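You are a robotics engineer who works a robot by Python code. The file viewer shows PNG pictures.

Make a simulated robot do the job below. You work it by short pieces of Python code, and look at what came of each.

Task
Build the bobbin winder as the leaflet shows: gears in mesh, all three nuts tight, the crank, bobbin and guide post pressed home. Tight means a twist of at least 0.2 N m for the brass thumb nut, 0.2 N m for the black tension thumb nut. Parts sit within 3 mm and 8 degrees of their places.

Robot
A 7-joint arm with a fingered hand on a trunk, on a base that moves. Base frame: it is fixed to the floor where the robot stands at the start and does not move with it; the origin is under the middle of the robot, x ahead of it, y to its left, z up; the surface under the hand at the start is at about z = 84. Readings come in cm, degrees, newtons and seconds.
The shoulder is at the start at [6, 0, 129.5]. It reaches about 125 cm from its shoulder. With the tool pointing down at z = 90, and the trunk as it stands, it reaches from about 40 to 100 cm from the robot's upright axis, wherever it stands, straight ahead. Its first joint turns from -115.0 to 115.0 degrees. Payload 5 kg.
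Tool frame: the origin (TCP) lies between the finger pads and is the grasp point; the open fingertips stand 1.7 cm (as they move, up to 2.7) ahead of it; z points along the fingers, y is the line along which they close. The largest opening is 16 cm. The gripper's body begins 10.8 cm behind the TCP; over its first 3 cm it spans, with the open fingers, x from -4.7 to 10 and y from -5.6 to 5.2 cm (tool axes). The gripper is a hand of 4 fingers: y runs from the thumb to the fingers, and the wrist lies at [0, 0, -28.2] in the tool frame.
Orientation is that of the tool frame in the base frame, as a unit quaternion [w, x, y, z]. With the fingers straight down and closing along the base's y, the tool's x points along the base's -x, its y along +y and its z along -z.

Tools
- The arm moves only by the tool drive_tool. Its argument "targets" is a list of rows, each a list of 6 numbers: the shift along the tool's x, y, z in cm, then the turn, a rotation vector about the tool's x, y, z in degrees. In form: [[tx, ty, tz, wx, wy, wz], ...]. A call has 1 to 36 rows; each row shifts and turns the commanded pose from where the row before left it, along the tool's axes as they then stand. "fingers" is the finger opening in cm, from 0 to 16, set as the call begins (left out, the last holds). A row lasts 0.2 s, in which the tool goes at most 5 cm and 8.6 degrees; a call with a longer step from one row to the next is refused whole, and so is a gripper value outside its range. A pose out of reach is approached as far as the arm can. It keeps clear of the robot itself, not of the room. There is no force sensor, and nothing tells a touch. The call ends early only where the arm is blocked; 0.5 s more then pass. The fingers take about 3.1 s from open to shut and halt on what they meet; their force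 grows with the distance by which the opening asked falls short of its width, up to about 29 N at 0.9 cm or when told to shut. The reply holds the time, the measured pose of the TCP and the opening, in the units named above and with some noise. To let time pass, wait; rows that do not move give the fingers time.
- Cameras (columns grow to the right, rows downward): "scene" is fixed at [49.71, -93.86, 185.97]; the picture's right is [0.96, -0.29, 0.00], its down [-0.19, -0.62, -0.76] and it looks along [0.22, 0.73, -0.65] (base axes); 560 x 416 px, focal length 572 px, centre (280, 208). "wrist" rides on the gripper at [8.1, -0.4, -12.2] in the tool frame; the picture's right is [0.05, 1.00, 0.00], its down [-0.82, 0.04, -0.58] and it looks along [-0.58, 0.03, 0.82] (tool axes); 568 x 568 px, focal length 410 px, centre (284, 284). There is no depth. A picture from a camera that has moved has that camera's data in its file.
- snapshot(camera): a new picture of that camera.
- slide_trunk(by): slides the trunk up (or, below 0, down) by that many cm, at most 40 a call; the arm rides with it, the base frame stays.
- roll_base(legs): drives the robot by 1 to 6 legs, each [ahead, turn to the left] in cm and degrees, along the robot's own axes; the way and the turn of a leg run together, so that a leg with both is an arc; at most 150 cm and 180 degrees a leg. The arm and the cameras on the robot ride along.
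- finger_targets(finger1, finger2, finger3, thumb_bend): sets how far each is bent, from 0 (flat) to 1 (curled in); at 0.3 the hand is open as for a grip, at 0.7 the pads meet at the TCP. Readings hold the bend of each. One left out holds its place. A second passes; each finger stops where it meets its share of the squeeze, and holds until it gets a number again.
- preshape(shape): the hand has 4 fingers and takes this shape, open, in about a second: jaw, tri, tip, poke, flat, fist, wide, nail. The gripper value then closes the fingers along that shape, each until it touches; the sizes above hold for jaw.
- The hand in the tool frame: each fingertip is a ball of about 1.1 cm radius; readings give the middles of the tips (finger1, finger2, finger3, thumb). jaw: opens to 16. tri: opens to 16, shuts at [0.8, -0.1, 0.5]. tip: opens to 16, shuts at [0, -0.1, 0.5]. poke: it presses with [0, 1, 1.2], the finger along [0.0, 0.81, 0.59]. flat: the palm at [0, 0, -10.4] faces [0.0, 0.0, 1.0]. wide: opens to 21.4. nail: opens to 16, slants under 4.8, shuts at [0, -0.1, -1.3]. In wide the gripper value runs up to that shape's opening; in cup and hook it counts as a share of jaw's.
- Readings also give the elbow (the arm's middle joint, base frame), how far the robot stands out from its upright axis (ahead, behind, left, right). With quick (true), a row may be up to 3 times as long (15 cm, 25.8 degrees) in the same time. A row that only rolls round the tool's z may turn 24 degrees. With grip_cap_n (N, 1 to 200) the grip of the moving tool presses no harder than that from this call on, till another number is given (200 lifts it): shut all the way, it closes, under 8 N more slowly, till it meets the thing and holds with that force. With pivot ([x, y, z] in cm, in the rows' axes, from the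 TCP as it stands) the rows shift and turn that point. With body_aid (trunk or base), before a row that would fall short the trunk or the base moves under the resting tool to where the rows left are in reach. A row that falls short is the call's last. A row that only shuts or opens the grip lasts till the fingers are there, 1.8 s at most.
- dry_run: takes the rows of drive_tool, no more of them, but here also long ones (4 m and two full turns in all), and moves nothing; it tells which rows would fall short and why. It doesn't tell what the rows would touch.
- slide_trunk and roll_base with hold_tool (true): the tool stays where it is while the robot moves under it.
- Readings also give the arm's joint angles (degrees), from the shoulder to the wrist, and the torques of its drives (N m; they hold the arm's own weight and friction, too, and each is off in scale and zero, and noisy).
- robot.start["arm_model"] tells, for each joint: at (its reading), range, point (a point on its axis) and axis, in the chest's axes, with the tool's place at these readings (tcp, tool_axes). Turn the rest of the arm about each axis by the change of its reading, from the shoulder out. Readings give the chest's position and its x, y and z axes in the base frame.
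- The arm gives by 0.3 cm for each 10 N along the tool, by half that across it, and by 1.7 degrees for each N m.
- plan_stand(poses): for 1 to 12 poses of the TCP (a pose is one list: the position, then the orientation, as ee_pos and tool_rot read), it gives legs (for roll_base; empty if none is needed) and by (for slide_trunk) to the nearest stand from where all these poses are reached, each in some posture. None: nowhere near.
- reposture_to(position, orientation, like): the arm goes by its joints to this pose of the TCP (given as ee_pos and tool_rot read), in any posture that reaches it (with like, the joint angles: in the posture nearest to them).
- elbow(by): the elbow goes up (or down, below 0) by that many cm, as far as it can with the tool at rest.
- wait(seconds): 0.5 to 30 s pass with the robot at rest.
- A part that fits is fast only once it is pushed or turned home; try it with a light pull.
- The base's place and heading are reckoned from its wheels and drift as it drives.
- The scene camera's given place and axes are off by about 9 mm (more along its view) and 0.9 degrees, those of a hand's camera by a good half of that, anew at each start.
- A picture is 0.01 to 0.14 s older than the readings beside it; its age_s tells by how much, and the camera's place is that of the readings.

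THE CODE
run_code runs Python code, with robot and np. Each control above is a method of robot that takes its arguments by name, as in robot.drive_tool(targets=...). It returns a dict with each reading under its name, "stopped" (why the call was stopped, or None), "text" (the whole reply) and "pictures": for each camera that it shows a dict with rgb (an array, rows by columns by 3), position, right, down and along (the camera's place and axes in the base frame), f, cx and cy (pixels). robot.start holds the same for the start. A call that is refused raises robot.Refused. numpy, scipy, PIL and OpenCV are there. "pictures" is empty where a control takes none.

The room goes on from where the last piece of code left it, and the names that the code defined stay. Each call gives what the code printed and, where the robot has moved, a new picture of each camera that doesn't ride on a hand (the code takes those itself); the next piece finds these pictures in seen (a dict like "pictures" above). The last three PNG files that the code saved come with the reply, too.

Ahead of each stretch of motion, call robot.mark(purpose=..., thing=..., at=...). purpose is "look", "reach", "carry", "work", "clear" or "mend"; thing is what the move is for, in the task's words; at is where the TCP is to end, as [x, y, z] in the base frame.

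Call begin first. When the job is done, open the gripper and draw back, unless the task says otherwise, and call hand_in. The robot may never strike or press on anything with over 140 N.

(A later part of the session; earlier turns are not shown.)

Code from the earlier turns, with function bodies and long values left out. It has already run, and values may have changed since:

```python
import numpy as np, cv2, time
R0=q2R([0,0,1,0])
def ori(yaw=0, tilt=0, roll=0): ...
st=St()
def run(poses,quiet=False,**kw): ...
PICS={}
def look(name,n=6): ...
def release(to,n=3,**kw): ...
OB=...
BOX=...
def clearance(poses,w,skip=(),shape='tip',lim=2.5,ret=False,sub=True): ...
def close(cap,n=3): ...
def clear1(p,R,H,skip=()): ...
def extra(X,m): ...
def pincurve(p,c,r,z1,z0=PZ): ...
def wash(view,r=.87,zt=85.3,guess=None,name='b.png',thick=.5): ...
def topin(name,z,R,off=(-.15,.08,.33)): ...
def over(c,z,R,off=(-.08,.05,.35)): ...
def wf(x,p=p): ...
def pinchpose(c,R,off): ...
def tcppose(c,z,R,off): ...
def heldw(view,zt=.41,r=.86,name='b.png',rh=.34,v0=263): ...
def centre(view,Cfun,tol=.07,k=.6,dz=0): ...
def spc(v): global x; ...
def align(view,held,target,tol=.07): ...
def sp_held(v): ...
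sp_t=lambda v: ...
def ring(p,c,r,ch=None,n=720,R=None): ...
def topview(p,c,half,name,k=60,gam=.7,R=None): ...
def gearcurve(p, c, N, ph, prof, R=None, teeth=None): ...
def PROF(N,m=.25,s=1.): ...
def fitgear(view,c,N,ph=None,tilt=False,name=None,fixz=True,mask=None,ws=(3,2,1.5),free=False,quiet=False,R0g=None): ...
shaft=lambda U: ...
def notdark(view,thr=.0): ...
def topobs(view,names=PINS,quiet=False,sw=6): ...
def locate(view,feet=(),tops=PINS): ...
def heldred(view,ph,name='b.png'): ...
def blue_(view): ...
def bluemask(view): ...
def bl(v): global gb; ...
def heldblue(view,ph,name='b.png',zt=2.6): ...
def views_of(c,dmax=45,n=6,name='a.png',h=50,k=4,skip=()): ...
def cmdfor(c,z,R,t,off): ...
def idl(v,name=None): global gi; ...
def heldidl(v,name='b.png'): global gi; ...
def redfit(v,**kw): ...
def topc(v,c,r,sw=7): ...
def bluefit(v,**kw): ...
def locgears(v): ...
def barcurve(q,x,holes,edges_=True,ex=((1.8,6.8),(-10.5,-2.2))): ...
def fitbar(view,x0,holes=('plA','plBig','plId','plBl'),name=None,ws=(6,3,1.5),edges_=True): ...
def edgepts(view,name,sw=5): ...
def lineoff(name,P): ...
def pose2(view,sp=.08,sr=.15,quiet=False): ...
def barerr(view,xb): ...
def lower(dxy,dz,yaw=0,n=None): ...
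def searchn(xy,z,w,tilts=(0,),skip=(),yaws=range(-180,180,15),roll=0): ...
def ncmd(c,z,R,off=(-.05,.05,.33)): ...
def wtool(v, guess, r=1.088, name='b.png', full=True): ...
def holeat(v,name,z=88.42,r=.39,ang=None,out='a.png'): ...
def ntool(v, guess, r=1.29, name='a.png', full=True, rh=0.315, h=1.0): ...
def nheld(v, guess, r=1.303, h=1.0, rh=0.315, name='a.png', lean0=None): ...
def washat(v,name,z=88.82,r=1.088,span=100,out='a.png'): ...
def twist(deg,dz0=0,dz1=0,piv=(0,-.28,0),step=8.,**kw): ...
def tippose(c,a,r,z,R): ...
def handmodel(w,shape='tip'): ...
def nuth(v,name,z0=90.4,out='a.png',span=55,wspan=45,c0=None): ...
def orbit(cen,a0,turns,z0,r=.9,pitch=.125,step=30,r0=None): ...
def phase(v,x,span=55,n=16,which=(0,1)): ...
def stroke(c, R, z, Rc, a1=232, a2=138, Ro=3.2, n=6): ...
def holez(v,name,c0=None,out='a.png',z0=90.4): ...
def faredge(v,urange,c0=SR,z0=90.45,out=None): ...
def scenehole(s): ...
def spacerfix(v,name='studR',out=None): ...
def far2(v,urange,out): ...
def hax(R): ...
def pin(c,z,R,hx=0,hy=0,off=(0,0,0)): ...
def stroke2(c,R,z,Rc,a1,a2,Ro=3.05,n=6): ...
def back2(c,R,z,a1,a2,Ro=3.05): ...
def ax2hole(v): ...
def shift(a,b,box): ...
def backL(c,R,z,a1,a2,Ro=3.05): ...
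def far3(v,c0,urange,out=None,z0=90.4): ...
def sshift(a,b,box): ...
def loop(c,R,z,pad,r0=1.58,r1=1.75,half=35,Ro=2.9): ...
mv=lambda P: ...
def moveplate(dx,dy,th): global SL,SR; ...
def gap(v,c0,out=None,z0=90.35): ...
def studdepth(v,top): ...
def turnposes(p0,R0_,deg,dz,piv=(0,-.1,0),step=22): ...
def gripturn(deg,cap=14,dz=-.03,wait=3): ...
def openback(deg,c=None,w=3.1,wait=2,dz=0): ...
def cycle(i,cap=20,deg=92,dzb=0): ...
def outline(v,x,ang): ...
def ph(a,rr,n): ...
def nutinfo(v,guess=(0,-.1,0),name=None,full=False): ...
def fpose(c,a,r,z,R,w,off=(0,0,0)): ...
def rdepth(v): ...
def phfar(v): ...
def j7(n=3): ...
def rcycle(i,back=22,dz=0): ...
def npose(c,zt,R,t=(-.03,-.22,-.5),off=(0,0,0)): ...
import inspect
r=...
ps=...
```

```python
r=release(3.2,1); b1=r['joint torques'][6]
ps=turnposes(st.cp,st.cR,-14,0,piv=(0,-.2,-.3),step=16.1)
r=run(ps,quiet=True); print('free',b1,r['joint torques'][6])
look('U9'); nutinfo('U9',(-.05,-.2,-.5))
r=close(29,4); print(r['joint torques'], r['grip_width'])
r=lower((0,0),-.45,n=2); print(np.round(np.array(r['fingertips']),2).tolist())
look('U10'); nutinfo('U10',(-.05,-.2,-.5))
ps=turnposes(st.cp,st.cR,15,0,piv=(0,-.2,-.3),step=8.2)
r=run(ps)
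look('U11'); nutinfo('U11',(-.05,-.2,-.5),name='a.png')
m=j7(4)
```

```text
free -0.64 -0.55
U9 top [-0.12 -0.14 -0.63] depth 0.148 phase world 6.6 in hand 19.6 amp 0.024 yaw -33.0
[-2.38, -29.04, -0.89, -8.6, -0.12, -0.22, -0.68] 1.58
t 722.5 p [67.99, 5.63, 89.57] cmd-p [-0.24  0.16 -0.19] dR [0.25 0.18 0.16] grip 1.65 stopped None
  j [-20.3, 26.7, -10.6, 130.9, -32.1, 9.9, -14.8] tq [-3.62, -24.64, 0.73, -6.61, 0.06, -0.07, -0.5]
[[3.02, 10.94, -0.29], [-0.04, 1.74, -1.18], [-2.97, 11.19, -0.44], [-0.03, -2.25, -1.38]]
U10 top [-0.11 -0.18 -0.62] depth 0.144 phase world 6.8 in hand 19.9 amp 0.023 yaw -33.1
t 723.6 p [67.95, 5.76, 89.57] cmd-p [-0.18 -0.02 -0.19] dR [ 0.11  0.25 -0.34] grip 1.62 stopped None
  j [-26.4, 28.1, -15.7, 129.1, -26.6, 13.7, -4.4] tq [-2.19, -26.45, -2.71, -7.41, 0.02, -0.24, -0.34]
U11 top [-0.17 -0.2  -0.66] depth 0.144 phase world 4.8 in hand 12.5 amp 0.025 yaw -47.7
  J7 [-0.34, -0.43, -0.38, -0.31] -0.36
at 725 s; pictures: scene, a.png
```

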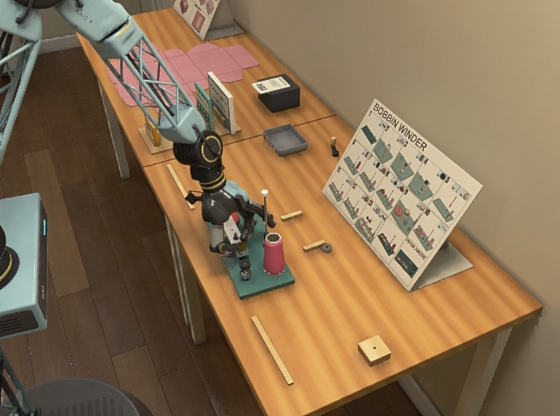

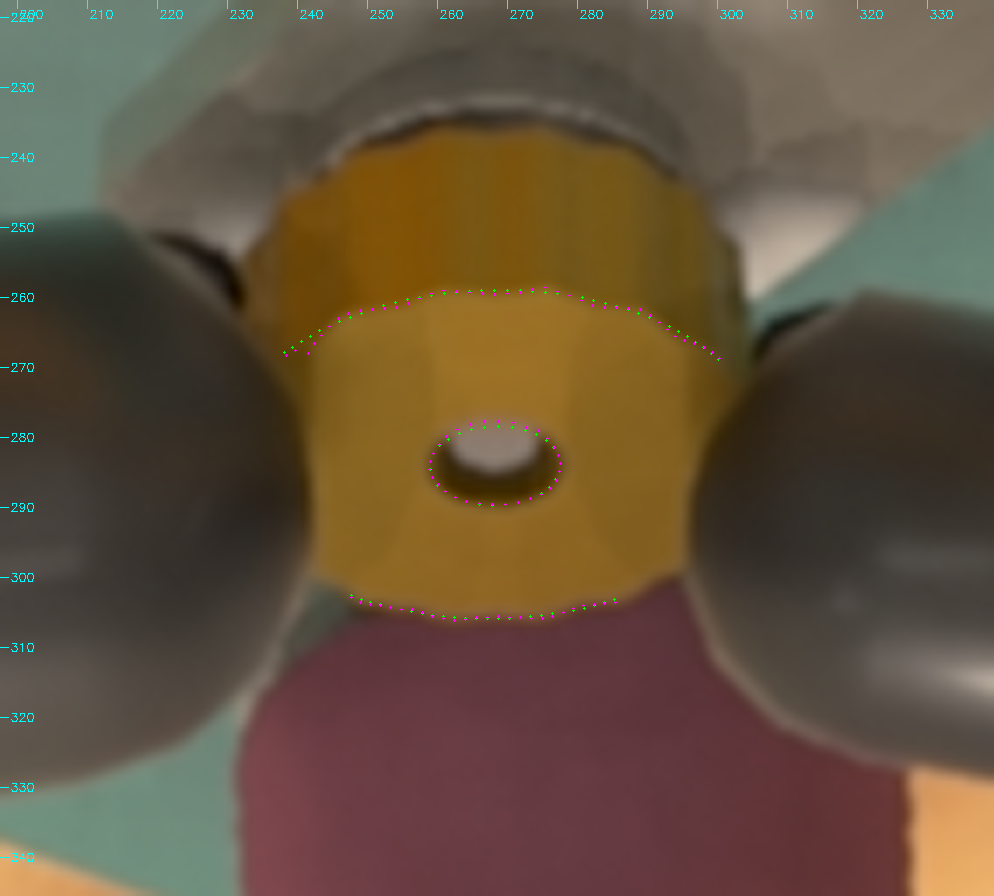

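```python
r=run([(st.cp+[0,0,.45],st.cR)],fingers=3.2,quiet=True); b1=r['joint torques'][6]
ps=turnposes(st.cp,st.cR,-15,.27,piv=(0,-.2,-.3),step=16.1)
r=run(ps); print('free',b1,r['joint torques'][6])
look('U12'); x=nutinfo('U12',(-.05,-.2,-.45),name='a.png')
```

```text
t 727.0 p [67.91, 5.67, 89.78] cmd-p [-0.16  0.12  0.32] dR [ 0.36  0.01 -0.07] grip 3.15 stopped None
  j [-20.0, 26.3, -10.3, 131.0, -31.8, 10.2, -15.7] tq [-2.72, -30.42, 0.26, -9.12, 0.31, -0.34, -0.44]
free -0.5 -0.44
U12 top [ 0.01 -0.15 -0.39] depth 0.144 phase world 5.6 in hand 18.5 amp 0.021 yaw -32.8
at 727 s; pictures: scene, a.png
```

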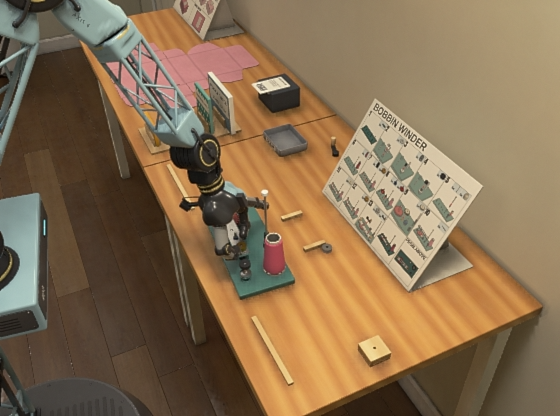

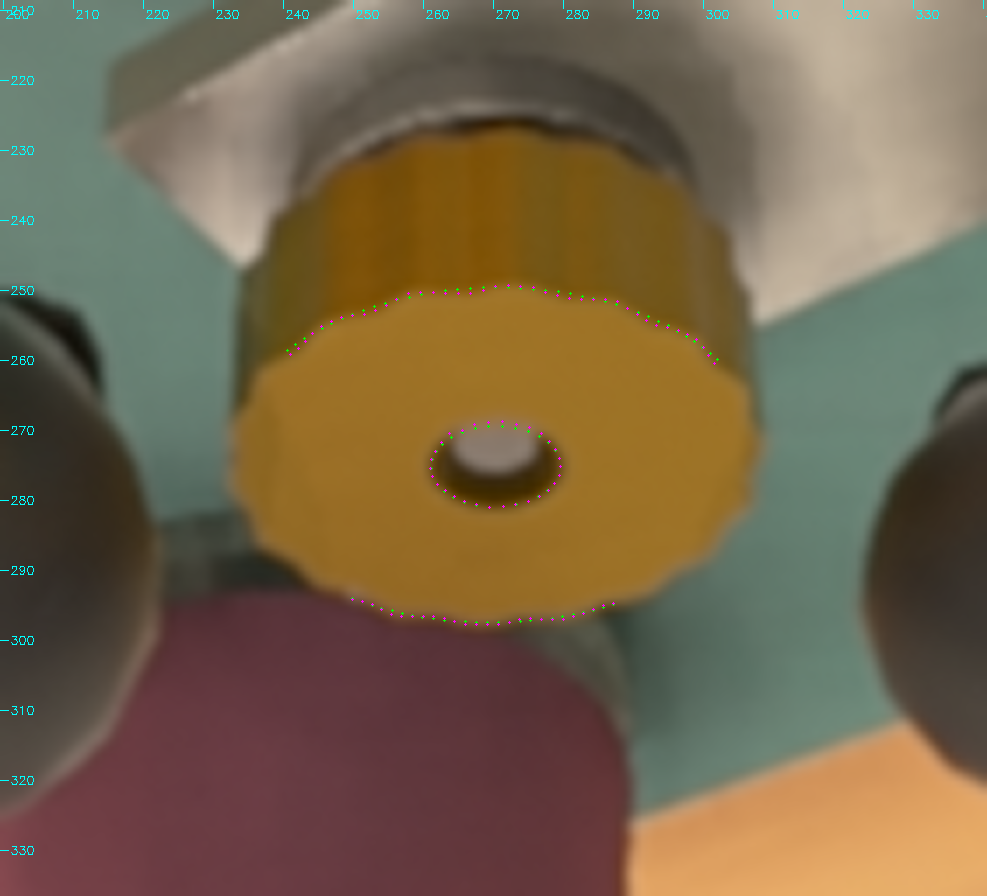

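```python
r=close(29,4); print(r['joint torques'], r['grip_width'],np.round(np.array(r['fingertips']),2).tolist())
look('U13'); nutinfo('U13',(-.05,-.2,-.4))
ps=turnposes(st.cp,st.cR,15,0,piv=(0,-.2,-.3),step=8.2)
r=run(ps)
look('U14'); nutinfo('U14',(-.05,-.2,-.4),name='a.png')
m=j7(4)
```

```text
[-3.38, -29.92, 0.51, -8.62, -0.11, -0.47, -0.66] 1.36 [[3.0, 10.18, 0.14], [0.01, 1.83, -1.05], [-3.04, 9.92, 0.32], [0.02, -2.19, -1.26]]
U13 top [ 0.02 -0.15 -0.32] depth 0.14 phase world 5.5 in hand 18.3 amp 0.023 yaw -32.8
t 730.3 p [67.92, 5.72, 90.05] cmd-p [-0.15  0.02  0.05] dR [ 0.01  0.04 -0.33] grip 1.19 stopped None
  j [-25.8, 27.6, -15.0, 128.9, -26.2, 14.7, -4.9] tq [-2.5, -30.4, -2.3, -9.07, 0.01, 0.05, -0.44]
U14 top [ 0.01 -0.23 -0.32] depth 0.14 phase world 4.8 in hand 12.5 amp 0.023 yaw -47.7
  J7 [-0.44, -0.61, -0.47, -0.44] -0.49
at 732 s; pictures: scene, a.png
```

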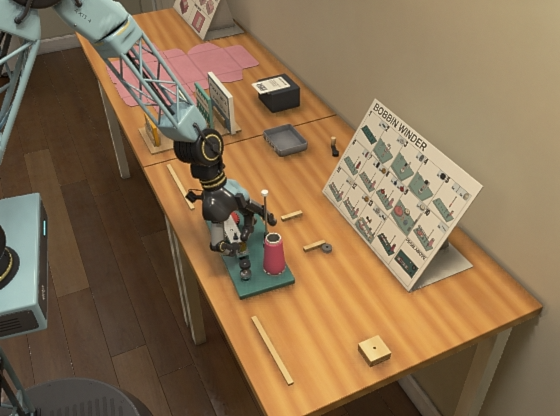

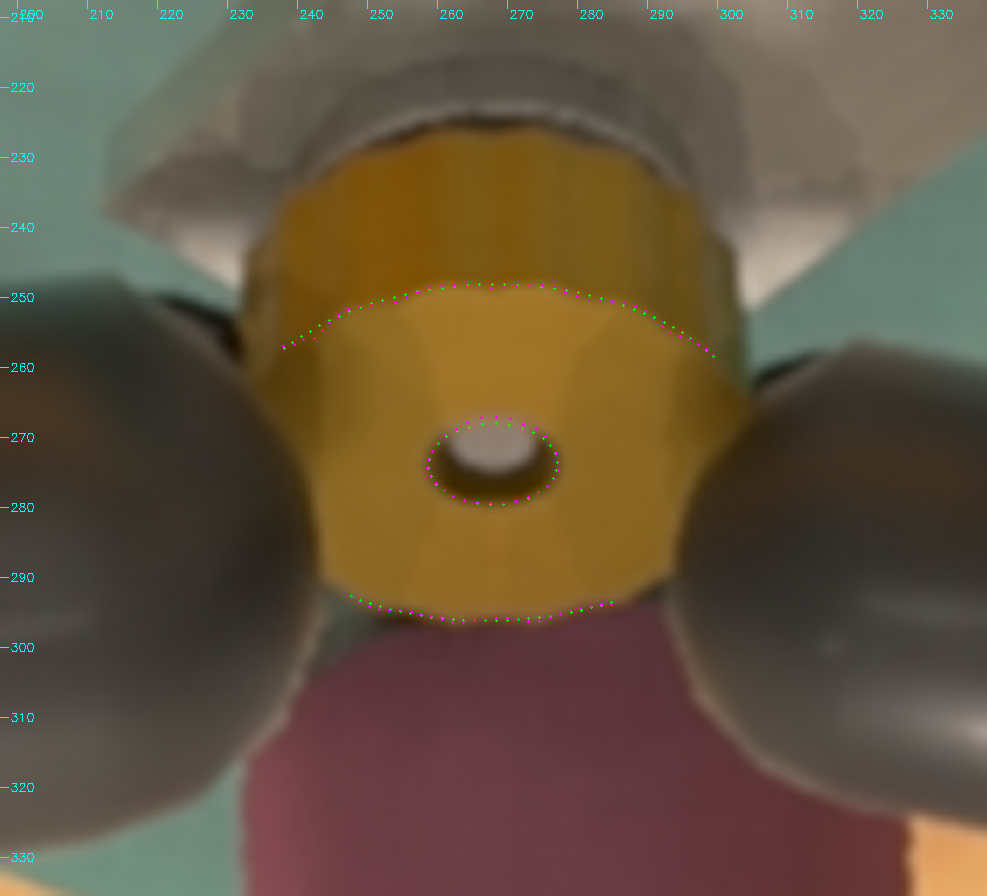

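```python
ks=list(PICS.keys()); print(ks[-60:])
for v in ks[-48:-14]:
    p=PICS[v]
    if 'tips' not in p: continue
    T=p['tips']; W=p['tp']+p['tR'].apply(T); e=(p['tR']*R0.inv()).as_euler('ZYX',degrees=True)
    print(v,'p',np.round(p['tp'],2),'cmd-p',np.round(p['cp']-p['tp'],2),'ori',np.round(e*[1,-1,1],1),'f2',np.round(W[1],2),'th',np.round(W[3],2),'gap',round(np.linalg.norm(T[1]-T[3])-2.2,2))
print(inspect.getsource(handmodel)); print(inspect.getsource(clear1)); print(OB); print(BOX)
```

```text
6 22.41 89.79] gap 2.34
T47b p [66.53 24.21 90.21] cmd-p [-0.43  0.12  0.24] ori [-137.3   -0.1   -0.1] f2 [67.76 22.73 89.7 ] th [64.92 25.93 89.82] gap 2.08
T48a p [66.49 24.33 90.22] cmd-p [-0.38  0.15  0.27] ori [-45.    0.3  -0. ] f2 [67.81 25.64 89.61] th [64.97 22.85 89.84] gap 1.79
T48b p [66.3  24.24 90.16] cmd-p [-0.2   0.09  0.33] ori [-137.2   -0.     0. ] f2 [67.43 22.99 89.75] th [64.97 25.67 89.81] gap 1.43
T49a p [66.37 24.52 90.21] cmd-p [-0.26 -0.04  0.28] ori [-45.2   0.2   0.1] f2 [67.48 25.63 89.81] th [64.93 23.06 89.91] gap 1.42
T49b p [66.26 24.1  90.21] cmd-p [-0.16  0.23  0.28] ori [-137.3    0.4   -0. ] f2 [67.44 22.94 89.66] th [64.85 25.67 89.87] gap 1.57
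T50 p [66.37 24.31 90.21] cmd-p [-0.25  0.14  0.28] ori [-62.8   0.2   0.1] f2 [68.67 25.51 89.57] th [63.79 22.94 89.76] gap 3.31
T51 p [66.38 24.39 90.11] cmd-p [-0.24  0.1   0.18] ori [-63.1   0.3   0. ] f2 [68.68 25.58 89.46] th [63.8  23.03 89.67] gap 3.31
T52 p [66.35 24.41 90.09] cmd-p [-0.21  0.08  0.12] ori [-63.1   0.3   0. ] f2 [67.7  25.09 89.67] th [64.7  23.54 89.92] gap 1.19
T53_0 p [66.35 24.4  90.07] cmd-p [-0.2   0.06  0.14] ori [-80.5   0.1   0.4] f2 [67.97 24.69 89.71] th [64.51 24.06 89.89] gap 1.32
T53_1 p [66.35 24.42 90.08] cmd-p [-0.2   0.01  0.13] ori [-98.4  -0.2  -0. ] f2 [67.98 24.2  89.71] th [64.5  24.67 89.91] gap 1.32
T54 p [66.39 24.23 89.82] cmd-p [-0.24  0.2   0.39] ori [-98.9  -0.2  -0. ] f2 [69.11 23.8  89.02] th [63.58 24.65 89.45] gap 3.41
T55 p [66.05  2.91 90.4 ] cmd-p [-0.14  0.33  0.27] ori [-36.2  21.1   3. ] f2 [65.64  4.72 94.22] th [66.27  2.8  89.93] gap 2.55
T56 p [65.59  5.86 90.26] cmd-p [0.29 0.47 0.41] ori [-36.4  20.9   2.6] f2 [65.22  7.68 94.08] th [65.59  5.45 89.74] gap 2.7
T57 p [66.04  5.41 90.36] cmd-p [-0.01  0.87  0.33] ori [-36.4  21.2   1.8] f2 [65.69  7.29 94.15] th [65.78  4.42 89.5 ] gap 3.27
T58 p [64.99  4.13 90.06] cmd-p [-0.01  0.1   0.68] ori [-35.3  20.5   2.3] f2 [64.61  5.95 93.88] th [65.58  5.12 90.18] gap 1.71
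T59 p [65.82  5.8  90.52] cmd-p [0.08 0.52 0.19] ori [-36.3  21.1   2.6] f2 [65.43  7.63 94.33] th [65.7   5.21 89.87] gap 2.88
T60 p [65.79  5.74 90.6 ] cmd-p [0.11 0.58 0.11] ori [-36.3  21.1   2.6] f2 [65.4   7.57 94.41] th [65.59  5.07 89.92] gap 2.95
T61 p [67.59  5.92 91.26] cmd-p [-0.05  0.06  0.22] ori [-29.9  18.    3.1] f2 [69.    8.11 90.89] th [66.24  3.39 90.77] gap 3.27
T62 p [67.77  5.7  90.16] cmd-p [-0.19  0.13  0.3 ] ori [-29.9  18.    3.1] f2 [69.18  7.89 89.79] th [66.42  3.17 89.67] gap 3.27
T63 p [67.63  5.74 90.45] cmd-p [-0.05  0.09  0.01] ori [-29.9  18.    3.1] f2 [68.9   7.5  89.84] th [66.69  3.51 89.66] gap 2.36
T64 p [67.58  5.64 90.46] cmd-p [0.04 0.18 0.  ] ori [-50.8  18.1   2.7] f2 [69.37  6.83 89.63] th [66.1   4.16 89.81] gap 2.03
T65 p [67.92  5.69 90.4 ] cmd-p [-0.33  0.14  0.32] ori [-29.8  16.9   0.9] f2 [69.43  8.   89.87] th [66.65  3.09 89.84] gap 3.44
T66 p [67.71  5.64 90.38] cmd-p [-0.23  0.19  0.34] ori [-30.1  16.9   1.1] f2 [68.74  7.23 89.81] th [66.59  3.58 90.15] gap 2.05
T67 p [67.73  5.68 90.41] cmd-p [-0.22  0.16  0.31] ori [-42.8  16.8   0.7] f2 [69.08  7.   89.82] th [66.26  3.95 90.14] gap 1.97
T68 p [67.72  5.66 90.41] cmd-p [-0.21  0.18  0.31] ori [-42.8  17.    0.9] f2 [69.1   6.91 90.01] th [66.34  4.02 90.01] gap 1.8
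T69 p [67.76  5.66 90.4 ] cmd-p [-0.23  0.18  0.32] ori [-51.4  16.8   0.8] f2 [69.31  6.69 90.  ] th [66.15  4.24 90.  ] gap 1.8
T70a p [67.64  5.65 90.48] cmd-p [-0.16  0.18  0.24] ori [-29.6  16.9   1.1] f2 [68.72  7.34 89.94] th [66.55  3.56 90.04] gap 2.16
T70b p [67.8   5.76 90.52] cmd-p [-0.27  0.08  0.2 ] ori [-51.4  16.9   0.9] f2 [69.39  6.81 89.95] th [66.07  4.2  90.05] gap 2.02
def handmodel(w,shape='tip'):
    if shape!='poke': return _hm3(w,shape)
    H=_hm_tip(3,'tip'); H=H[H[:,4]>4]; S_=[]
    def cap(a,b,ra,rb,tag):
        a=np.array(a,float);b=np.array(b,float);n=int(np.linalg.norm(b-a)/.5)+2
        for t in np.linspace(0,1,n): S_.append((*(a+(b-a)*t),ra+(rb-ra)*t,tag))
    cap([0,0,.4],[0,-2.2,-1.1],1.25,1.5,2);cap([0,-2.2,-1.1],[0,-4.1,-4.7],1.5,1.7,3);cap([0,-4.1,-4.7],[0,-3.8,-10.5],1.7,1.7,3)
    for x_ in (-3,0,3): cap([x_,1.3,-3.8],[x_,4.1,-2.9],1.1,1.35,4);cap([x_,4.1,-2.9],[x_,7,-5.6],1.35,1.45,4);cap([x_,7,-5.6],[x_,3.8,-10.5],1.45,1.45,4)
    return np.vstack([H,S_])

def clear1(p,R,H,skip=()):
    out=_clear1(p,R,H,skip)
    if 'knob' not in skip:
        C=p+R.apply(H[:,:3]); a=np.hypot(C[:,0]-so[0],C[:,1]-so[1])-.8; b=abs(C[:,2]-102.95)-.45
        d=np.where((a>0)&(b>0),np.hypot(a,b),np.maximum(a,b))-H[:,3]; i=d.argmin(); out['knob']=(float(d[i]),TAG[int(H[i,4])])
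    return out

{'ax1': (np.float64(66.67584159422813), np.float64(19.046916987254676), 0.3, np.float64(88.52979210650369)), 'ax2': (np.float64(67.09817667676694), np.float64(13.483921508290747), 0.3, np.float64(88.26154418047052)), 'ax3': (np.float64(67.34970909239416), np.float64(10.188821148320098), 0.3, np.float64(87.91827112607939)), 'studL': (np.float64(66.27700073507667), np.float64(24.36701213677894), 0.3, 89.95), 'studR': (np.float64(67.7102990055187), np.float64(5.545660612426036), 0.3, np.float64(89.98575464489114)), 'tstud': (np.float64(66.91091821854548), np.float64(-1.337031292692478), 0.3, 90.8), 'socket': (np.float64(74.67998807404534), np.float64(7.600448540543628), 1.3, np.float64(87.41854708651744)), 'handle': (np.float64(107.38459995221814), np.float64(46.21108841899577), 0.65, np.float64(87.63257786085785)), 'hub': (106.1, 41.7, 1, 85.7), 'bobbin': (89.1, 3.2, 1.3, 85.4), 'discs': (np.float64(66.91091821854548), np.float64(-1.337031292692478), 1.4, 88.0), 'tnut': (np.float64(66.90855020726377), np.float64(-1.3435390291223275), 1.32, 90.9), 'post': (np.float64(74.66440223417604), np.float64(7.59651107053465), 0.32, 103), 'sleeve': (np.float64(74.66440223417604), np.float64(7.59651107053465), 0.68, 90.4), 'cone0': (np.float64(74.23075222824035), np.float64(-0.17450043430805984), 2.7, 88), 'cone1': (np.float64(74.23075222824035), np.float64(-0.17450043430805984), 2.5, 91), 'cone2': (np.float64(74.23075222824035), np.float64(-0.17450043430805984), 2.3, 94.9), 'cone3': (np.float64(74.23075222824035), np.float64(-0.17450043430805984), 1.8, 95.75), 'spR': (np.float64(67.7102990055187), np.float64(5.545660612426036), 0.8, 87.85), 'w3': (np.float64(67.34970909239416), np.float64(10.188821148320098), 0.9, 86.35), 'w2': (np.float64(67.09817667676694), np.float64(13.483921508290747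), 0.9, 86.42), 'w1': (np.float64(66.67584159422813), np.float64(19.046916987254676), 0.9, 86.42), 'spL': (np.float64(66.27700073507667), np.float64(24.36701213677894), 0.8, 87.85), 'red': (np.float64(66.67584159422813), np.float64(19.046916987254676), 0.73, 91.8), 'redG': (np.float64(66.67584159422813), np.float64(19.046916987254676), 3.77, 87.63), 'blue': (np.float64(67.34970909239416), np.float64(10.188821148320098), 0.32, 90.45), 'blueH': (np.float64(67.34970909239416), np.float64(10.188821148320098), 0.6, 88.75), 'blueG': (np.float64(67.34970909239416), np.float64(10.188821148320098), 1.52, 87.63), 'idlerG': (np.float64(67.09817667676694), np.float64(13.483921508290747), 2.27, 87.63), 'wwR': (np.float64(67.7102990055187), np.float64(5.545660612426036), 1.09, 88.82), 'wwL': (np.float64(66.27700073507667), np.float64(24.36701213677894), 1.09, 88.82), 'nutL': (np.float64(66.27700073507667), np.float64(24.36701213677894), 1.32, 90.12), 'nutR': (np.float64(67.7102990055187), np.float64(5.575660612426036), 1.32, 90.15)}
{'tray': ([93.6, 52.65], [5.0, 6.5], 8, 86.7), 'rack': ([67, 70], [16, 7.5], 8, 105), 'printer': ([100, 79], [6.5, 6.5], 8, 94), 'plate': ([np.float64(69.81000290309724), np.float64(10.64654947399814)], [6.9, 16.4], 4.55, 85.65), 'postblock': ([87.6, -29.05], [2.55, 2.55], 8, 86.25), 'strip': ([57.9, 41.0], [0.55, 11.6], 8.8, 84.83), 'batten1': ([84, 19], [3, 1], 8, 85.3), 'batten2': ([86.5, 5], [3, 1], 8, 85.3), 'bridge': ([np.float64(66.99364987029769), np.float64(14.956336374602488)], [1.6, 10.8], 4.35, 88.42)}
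at 732 s; pictures: none, as the robot has not moved
```

```python
from PIL import Image, ImageDraw
def sheet(vs,box=(170,200,370,360),k=3,name='a.png',cols=3,gam=.7):
    ims=[]
    for v in vs:
        a=PICS[v]['rgb'].astype(float); a=(255*(np.clip(a,0,255)/255)**gam).astype('uint8')
        im=Image.fromarray(a).crop(box); im=im.resize((im.width*k,im.height*k),Image.LANCZOS); ImageDraw.Draw(im).text((5,5),v,fill=(0,255,255)); ims.append(im)
    w,h=ims[0].size; S=Image.new('RGB',(w*cols,h*((len(ims)+cols-1)//cols)))
    for i,im in enumerate(ims): S.paste(im,(i%cols*w,i//cols*h))
    S.save(name)
sheet(['T47b','T49a','T51','T52','T53_0','T53_1','T63','T66','T69'])
for v in ['T51','T52','T53_1','T63','T66','T69']: print(v,np.round(PICS[v]['tips'][[1,3]],2).tolist())
```

```text
T51 [[0.02, 2.59, 0.65], [-0.04, -2.92, 0.44]]
T52 [[0.0, 1.51, 0.42], [-0.03, -1.87, 0.17]]
T53_1 [[0.02, 1.64, 0.37], [-0.03, -1.87, 0.17]]
T63 [[-0.02, 2.12, 0.76], [-0.04, -2.44, 0.71]]
T66 [[0.08, 1.88, 0.61], [0.0, -2.35, 0.2]]
T69 [[-0.04, 1.85, 0.46], [0.02, -2.15, 0.38]]
at 732 s; pictures: a.png
```

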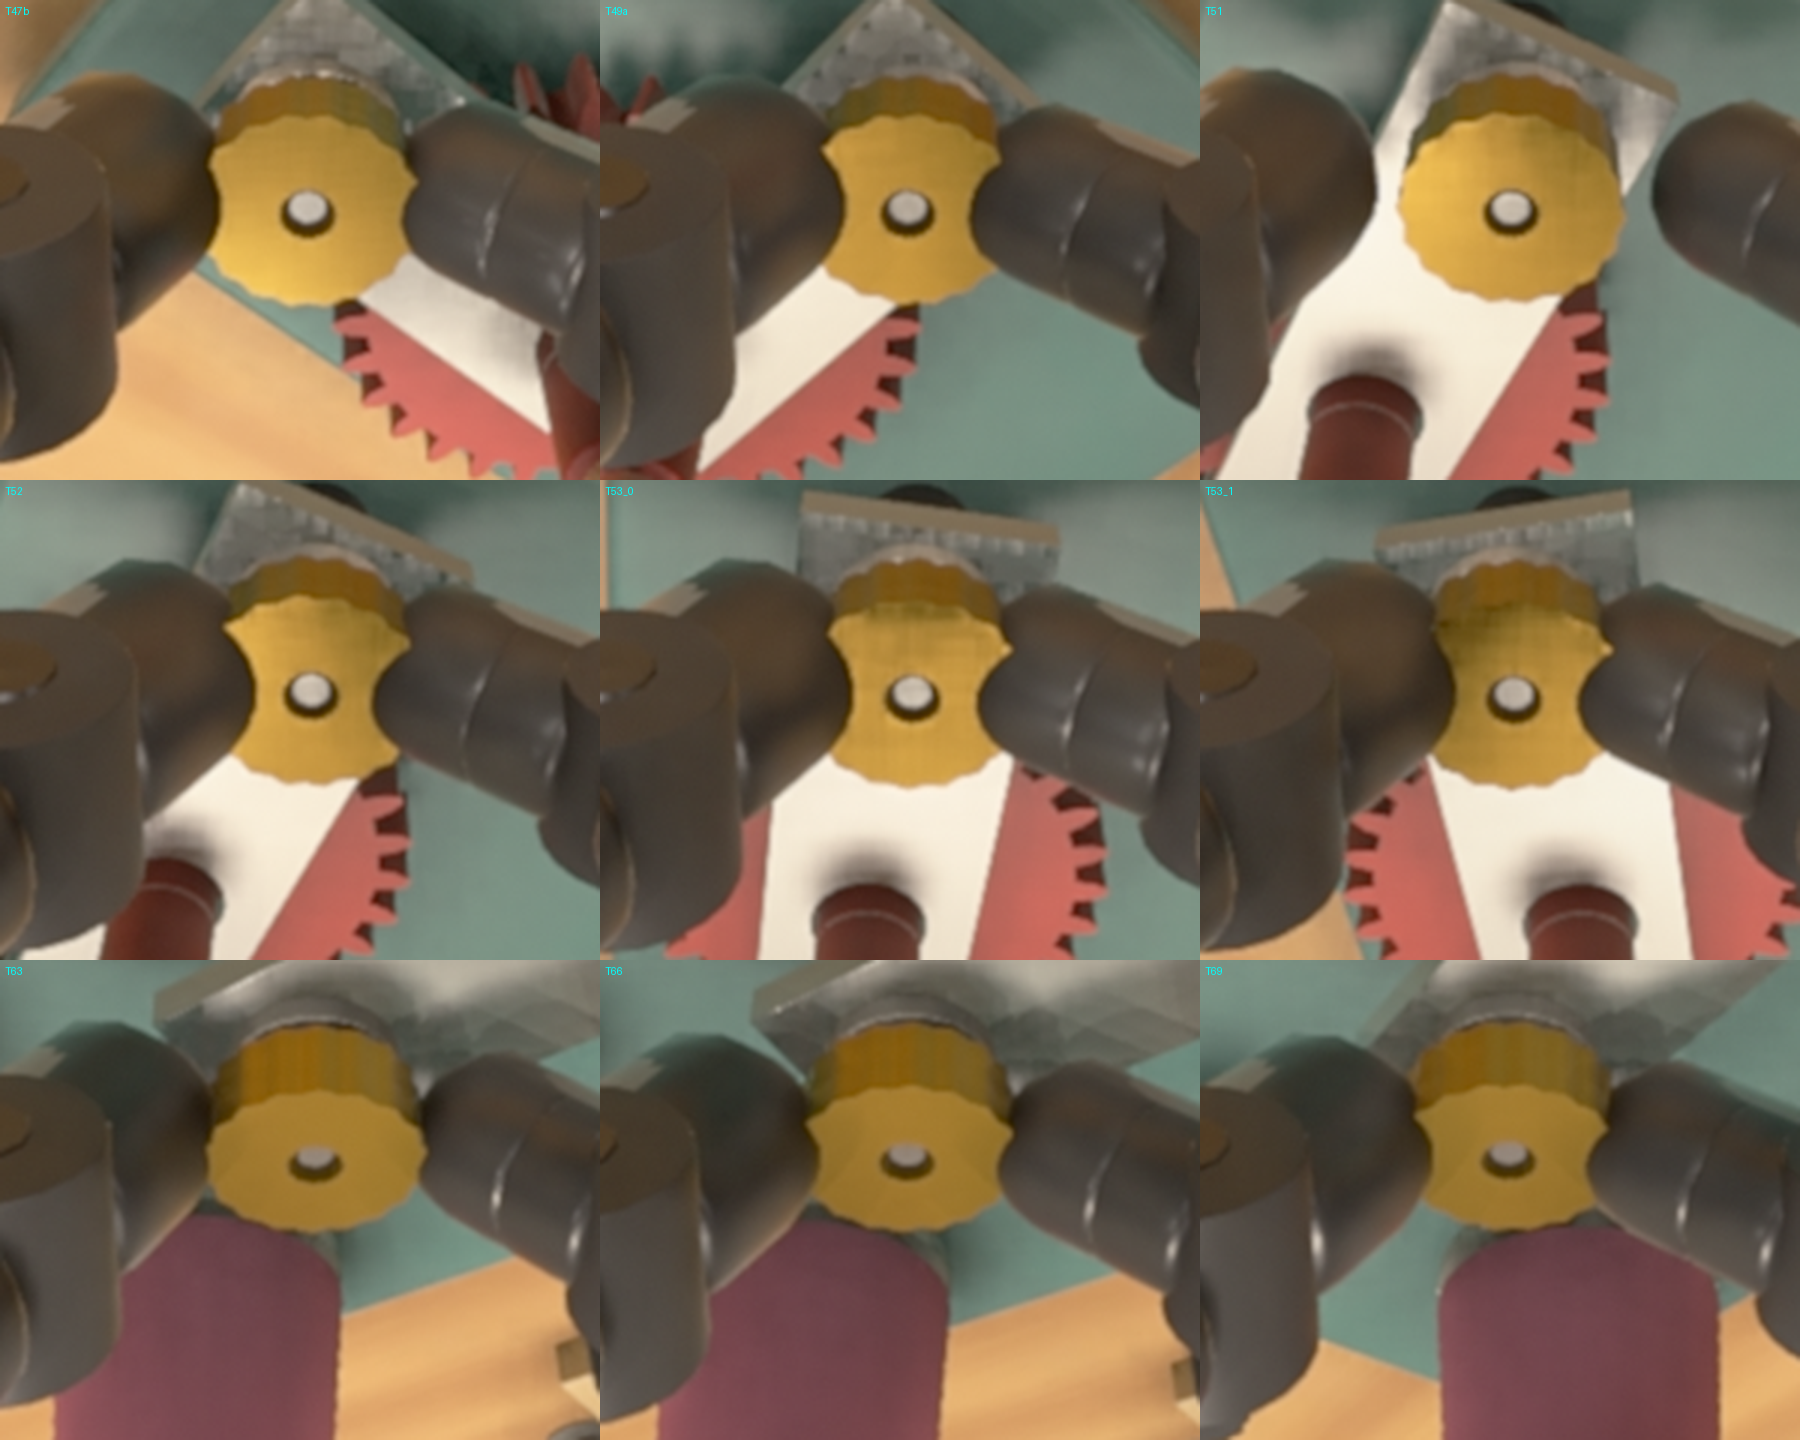

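```python
r=release(3.2,1); b1=r['joint torques'][6]
ps=turnposes(st.cp,st.cR,-14,-.45,piv=(0,-.2,-.3),step=16.1)
r=run(ps); print('free',b1,r['joint torques'][6])
look('U15'); nutinfo('U15',(-.05,-.2,-.65))
r=close(29,3); print(r['joint torques'], r['grip_width'])
r=lower((0,0),-.9,n=3); print(np.round(np.array(r['fingertips']),2).tolist()); print(np.round(st.p+st.R.apply(np.array(r['fingertips'])),2).tolist())
look('U16'); nutinfo('U16',(-.15,-.2,-.8),name='a.png')
```

```text
t 734.4 p [67.98, 5.61, 89.58] cmd-p [-0.23  0.18  0.07] dR [ 0.23  0.06 -0.14] grip 3.25 stopped None
  j [-20.9, 26.9, -11.1, 130.9, -31.3, 10.0, -14.7] tq [-3.73, -31.14, 0.04, -8.88, -0.01, -0.33, -0.61]
free -0.53 -0.61
U15 top [-0.19 -0.16 -0.69] depth 0.144 phase world 5.2 in hand 19.0 amp 0.024 yaw -33.8
[-3.69, -30.3, -0.9, -8.59, -0.08, -0.35, -0.55] 1.61
t 737.4 p [67.93, 5.67, 89.39] cmd-p [-0.18  0.12 -0.64] dR [0.28 0.43 0.25] grip 1.8 stopped None
  j [-21.4, 27.1, -11.6, 130.8, -31.4, 9.7, -14.2] tq [-3.57, -17.37, 2.2, -3.13, 0.28, 0.41, -0.54]
[[3.02, 9.85, 0.37], [0.0, 1.82, -1.26], [-3.04, 9.67, 0.24], [0.02, -2.32, -1.46]]
[[71.06, 15.46, 88.62], [68.58, 7.35, 90.68], [75.7, 12.08, 90.56], [66.23, 3.93, 90.66]]
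U16 top [-0.16 -0.15 -0.77] depth 0.148 phase world 5.5 in hand 19.7 amp 0.023 yaw -34.3
at 737 s; pictures: scene, a.png
```

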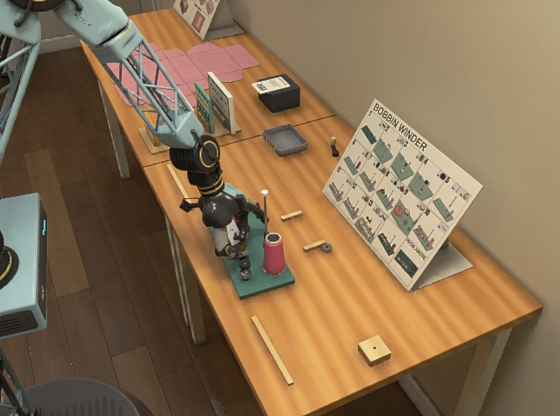

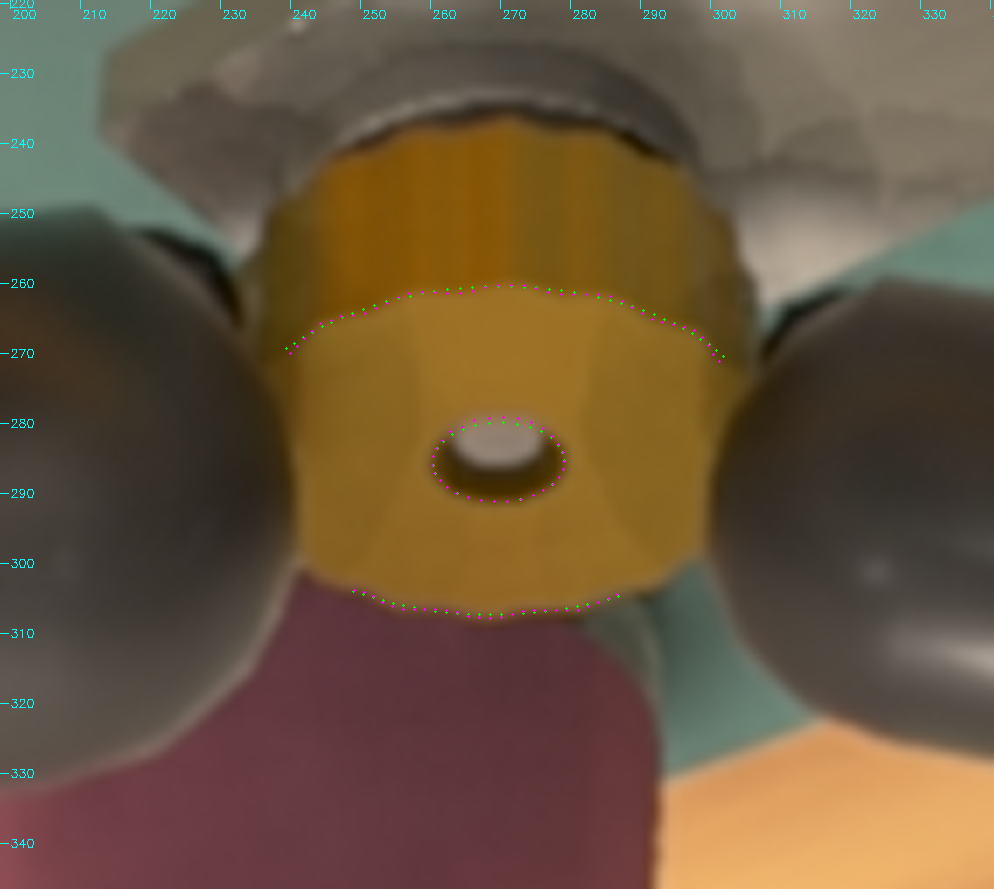

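```python
ps=turnposes(st.cp,st.cR,14,0,piv=(0,-.2,-.3),step=7.2)
r=run(ps)
look('U17'); nutinfo('U17',(-.15,-.2,-.8),name='a.png')
m=j7(4)
```

```text
t 738.4 p [67.89, 5.7, 89.24] cmd-p [-0.12  0.04 -0.49] dR [ 0.46  0.08 -0.65] grip 1.82 stopped None
  j [-27.0, 28.6, -16.1, 128.9, -26.1, 13.8, -4.8] tq [-0.76, -20.32, -2.08, -4.83, 0.11, -0.2, -0.3]
U17 top [-0.32 -0.23 -0.9 ] depth 0.14 phase world 3.7 in hand 11.0 amp 0.024 yaw -47.3
  J7 [-0.3, -0.33, -0.35, -0.38] -0.34
at 740 s; pictures: scene, a.png
```

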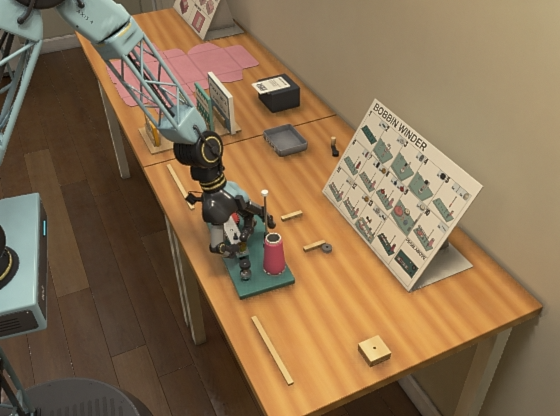

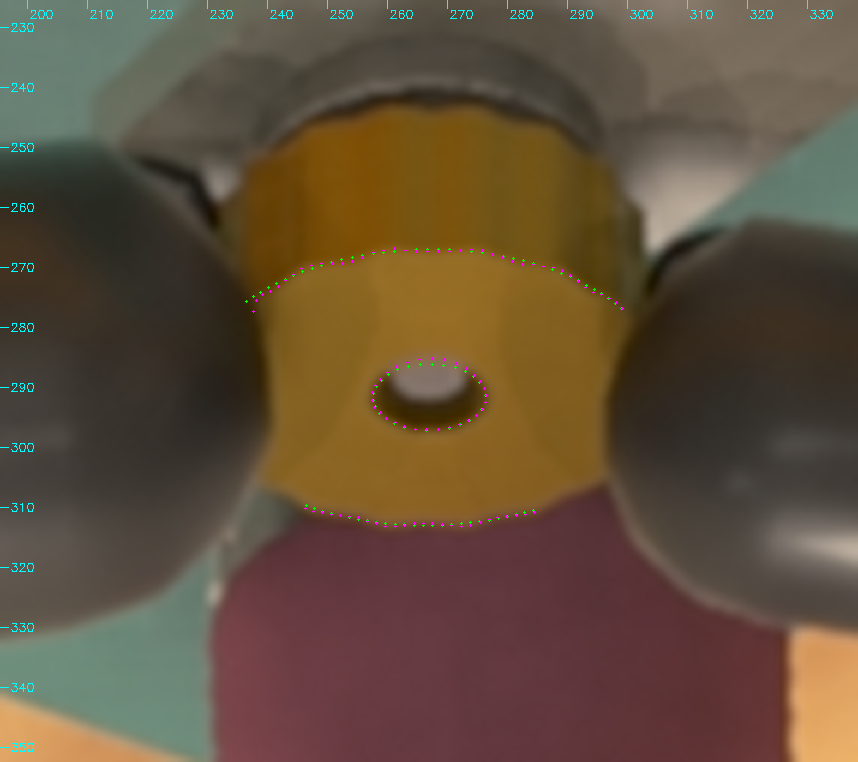

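```python
W=[]
for v,g in [('U9',(-.12,-.14,-.63)),('U11',(-.17,-.2,-.66)),('U12',(.01,-.15,-.39)),('U15',(-.19,-.16,-.69)),('U17',(-.32,-.23,-.9))]:
    W.append(PICS[v]['tp']+PICS[v]['tR'].apply(g))
print(np.round(W,2)); NR=np.mean(W,0); print(NR)
BM=np.array([0,-.15,-1.25])
for tilt,roll in [(17,3),(17,5),(15,4),(20,4)]:
  for yw in (-33,-37,-41,-45,-49,-53):
    R=ori(yw,tilt,roll); p=np.r_[NR[:2],89.88]-R.apply(BM)
    print(tilt,roll,yw,np.round(p,2),[(n,*v[:2]) for v,n in clearance([(p,R)],3.0,skip=('nutR','wwR','studR'),shape='nail',lim=1.2,ret=True)])
```

```text
[[67.71  5.58 90.23]
 [67.76  5.62 90.24]
 [67.72  5.6  90.14]
 [67.86  5.46 90.29]
 [67.72  5.49 90.18]]
[67.75  5.55 90.22]
17 3 -33 [68.17  5.53 88.69] [('bridge', 0.38, 'ttip'), ('tnut', 0.55, 'ttip'), ('idlerG', 0.64, 'idle'), ('redG', 0.92, 'idle'), ('plate', 1.11, 'idle')]
17 3 -37 [68.17  5.5  88.69] [('bridge', 0.34, 'ttip'), ('tnut', 0.89, 'ttip'), ('plate', 1.11, 'idle'), ('idlerG', 1.13, 'idle')]
17 3 -41 [68.17  5.47 88.69] [('bridge', 0.31, 'ttip'), ('plate', 1.11, 'idle')]
17 3 -45 [68.16  5.44 88.69] [('bridge', 0.29, 'ttip'), ('post', 0.83, 'idle'), ('plate', 1.11, 'idle')]
17 3 -49 [68.15  5.42 88.69] [('bridge', 0.3, 'ttip'), ('post', 0.34, 'idle'), ('sleeve', 0.96, 'idle'), ('plate', 1.11, 'idle')]
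17 3 -53 [68.14  5.39 88.69] [('post', -0.15, 'idle'), ('bridge', 0.32, 'ttip'), ('sleeve', 0.79, 'idle'), ('plate', 1.11, 'idle')]
17 5 -33 [68.19  5.57 88.7 ] [('bridge', 0.31, 'ttip'), ('tnut', 0.49, 'ttip'), ('idlerG', 0.76, 'idle'), ('redG', 0.94, 'idle'), ('blue', 1.18, 'ftip')]
17 5 -37 [68.19  5.54 88.7 ] [('bridge', 0.26, 'ttip'), ('tnut', 0.83, 'ttip')]
17 5 -41 [68.19  5.51 88.7 ] [('bridge', 0.23, 'ttip'), ('tnut', 1.18, 'ttip')]
17 5 -45 [68.19  5.48 88.7 ] [('bridge', 0.21, 'ttip'), ('post', 0.86, 'idle')]
17 5 -49 [68.18  5.45 88.7 ] [('bridge', 0.21, 'ttip'), ('post', 0.37, 'idle'), ('sleeve', 1.04, 'idle')]
17 5 -53 [68.17  5.42 88.7 ] [('post', -0.13, 'idle'), ('bridge', 0.23, 'ttip'), ('sleeve', 0.86, 'idle')]
15 4 -33 [68.15  5.57 88.69] [('bridge', 0.35, 'ttip'), ('tnut', 0.5, 'thumb'), ('idlerG', 0.72, 'idle'), ('redG', 0.91, 'idle')]
15 4 -37 [68.15  5.54 88.69] [('bridge', 0.3, 'ttip'), ('tnut', 0.85, 'ttip')]
15 4 -41 [68.15  5.52 88.69] [('bridge', 0.27, 'ttip'), ('post', 1.09, 'idle')]
15 4 -45 [68.14  5.49 88.69] [('bridge', 0.25, 'ttip'), ('post', 0.61, 'idle')]
15 4 -49 [68.14  5.46 88.69] [('post', 0.13, 'idle'), ('bridge', 0.25, 'ttip'), ('sleeve', 0.97, 'idle')]
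15 4 -53 [68.13  5.43 88.69] [('post', -0.36, 'idle'), ('bridge', 0.28, 'ttip'), ('sleeve', 0.8, 'idle')]
20 4 -33 [68.23  5.52 88.72] [('bridge', 0.35, 'ttip'), ('tnut', 0.53, 'ttip'), ('idlerG', 0.67, 'idle'), ('redG', 0.94, 'idle'), ('plate', 1.14, 'idle'), ('blue', 1.17, 'ftip')]
20 4 -37 [68.23  5.48 88.72] [('bridge', 0.3, 'ttip'), ('tnut', 0.87, 'ttip'), ('plate', 1.14, 'idle'), ('idlerG', 1.16, 'idle')]
20 4 -41 [68.22  5.45 88.72] [('bridge', 0.27, 'ttip'), ('plate', 1.14, 'idle')]
20 4 -45 [68.22  5.42 88.72] [('bridge', 0.25, 'ttip'), ('post', 1.12, 'idle'), ('plate', 1.14, 'idle')]
20 4 -49 [68.21  5.38 88.72] [('bridge', 0.26, 'ttip'), ('post', 0.65, 'idle'), ('sleeve', 1.04, 'idle'), ('plate', 1.14, 'idle')]
20 4 -53 [68.19  5.35 88.72] [('post', 0.19, 'idle'), ('bridge', 0.28, 'ttip'), ('sleeve', 0.86, 'idle'), ('plate', 1.14, 'idle')]
at 740 s; pictures: none, as the robot has not moved
```

```python
off=np.array([-.2,.14,.1])
def flank(yw,z=89.9,tilt=19,roll=3):
    R=ori(yw,tilt,roll); return (np.r_[NR[:2],z]-R.apply(BM)+off,R)
r=run([(st.cp+[.05,-.03,.35],st.cR)],fingers=3.5,quiet=True); print(r['grip_width'],r['joint torques'])
ps=[flank(-41.5,90.05,18),flank(-35)]
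r=run(ps)
print(np.round(st.p+st.R.apply(np.array(r['fingertips'])),2).tolist())
look('U18'); x=nutinfo('U18',(0,-.15,-1.5),name='a.png'); sheet(['U18'],box=(120,170,420,400),k=3,name='b.png',cols=1)
```

```text
2.16 [-2.72, -28.23, -2.44, -7.08, 0.08, -0.08, -0.55]
t 741.8 p [68.16, 5.6, 88.78] cmd-p [-0.16  0.03  0.05] dR [0.24 0.04 0.13] grip 3.59 stopped None
  j [-26.8, 28.7, -17.2, 131.4, -32.7, 7.0, -10.9] tq [-3.49, -30.99, -2.02, -9.46, -0.02, -0.43, -0.68]
[[72.37, 17.74, 89.69], [69.34, 8.08, 90.03], [76.98, 14.43, 91.64], [66.07, 3.42, 89.96]]
U18 top [-0.14 -0.14 -1.58] depth 0.144 phase world 4.5 in hand 19.6 amp 0.023 yaw -35.1
at 742 s; pictures: scene, a.png, b.png
```

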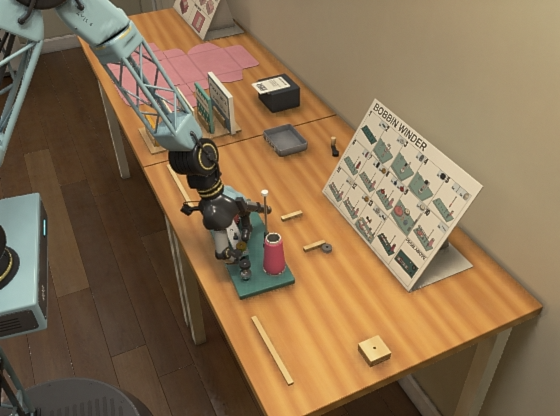

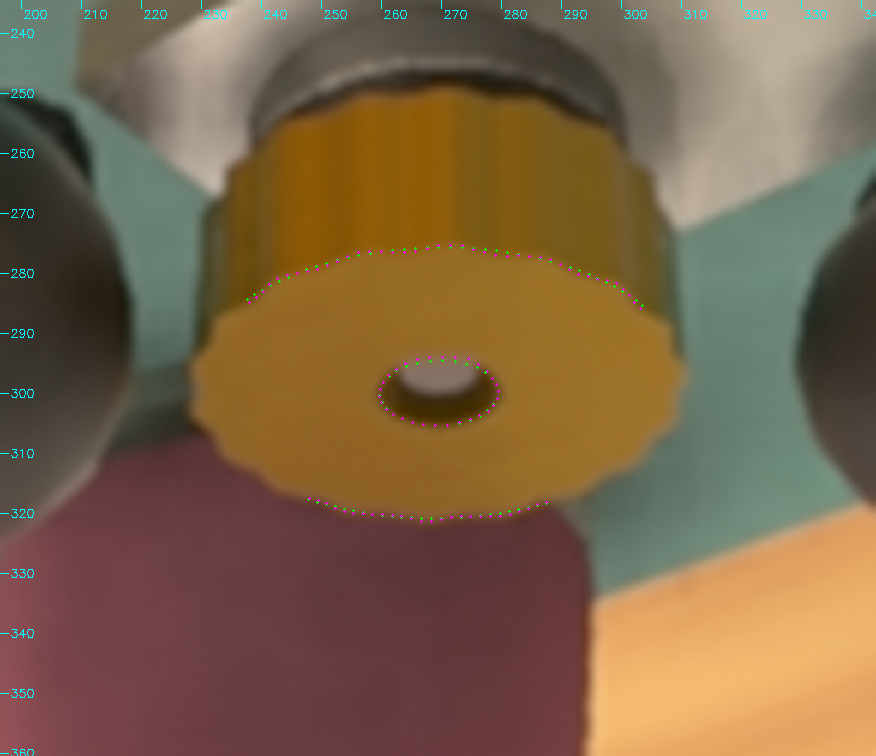

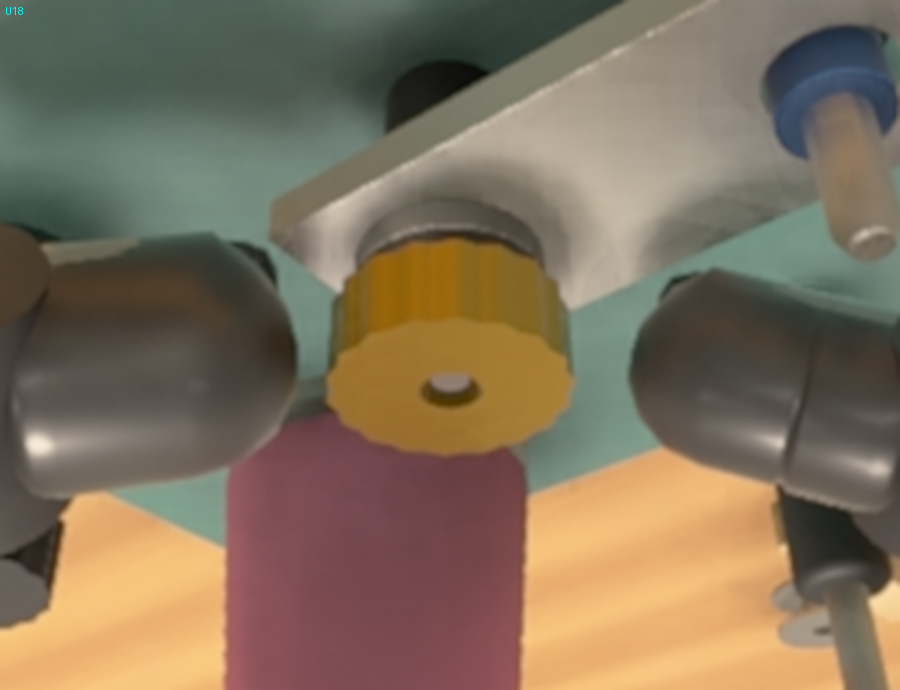

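```python
r=run([(st.cp+[0,0,-.1],st.cR)]+[(st.cp+[0,0,-.1],st.cR)]*5,fingers=0,grip_cap_n=29); print(np.round(st.p+st.R.apply(np.array(r['fingertips'])),2).tolist())
look('U19'); x=nutinfo('U19',(-.14,-.15,-1.6))
ps=turnposes(st.cp,st.cR,14,0,piv=tuple(BM),step=7.2)
r=run(ps); print(np.round(st.p+st.R.apply(np.array(r['fingertips'])),2).tolist())
look('U20'); nutinfo('U20',(-.14,-.15,-1.6),name='a.png'); sheet(['U19','U20'],box=(120,170,420,400),k=3,name='b.png',cols=2)
m=j7(4)
```

```text
t 744.9 p [68.16, 5.43, 88.68] cmd-p [-0.16  0.2   0.05] dR [ 0.15 -0.04  0.49] grip 1.8 stopped None
  j [-27.0, 28.8, -17.4, 131.3, -32.5, 7.0, -10.7] tq [-4.56, -32.47, -1.67, -9.47, -0.13, -0.58, -0.56]
[[71.35, 14.87, 87.75], [68.9, 7.16, 89.78], [75.93, 11.46, 89.57], [66.44, 3.83, 89.99]]
U19 top [-0.13 -0.09 -1.73] depth 0.144 phase world 5.6 in hand 1.1 amp 0.023 yaw -35.4
t 745.9 p [68.17, 5.5, 88.64] cmd-p [-0.19  0.02  0.09] dR [ 0.08 -0.04 -0.5 ] grip 1.71 stopped None
  j [-31.4, 30.2, -20.7, 129.4, -26.5, 11.8, -2.2] tq [-3.79, -33.67, -2.85, -8.31, 0.05, -0.14, -0.41]
[[73.4, 13.98, 87.73], [69.16, 6.92, 89.99], [77.1, 9.62, 89.54], [66.25, 4.36, 89.85]]
U20 top [-0.21 -0.09 -1.69] depth 0.14 phase world 3.8 in hand 12.3 amp 0.024 yaw -48.5
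  J7 [-0.41, -0.36, -0.27, -0.44] -0.37
at 747 s; pictures: scene, a.png, b.png
```

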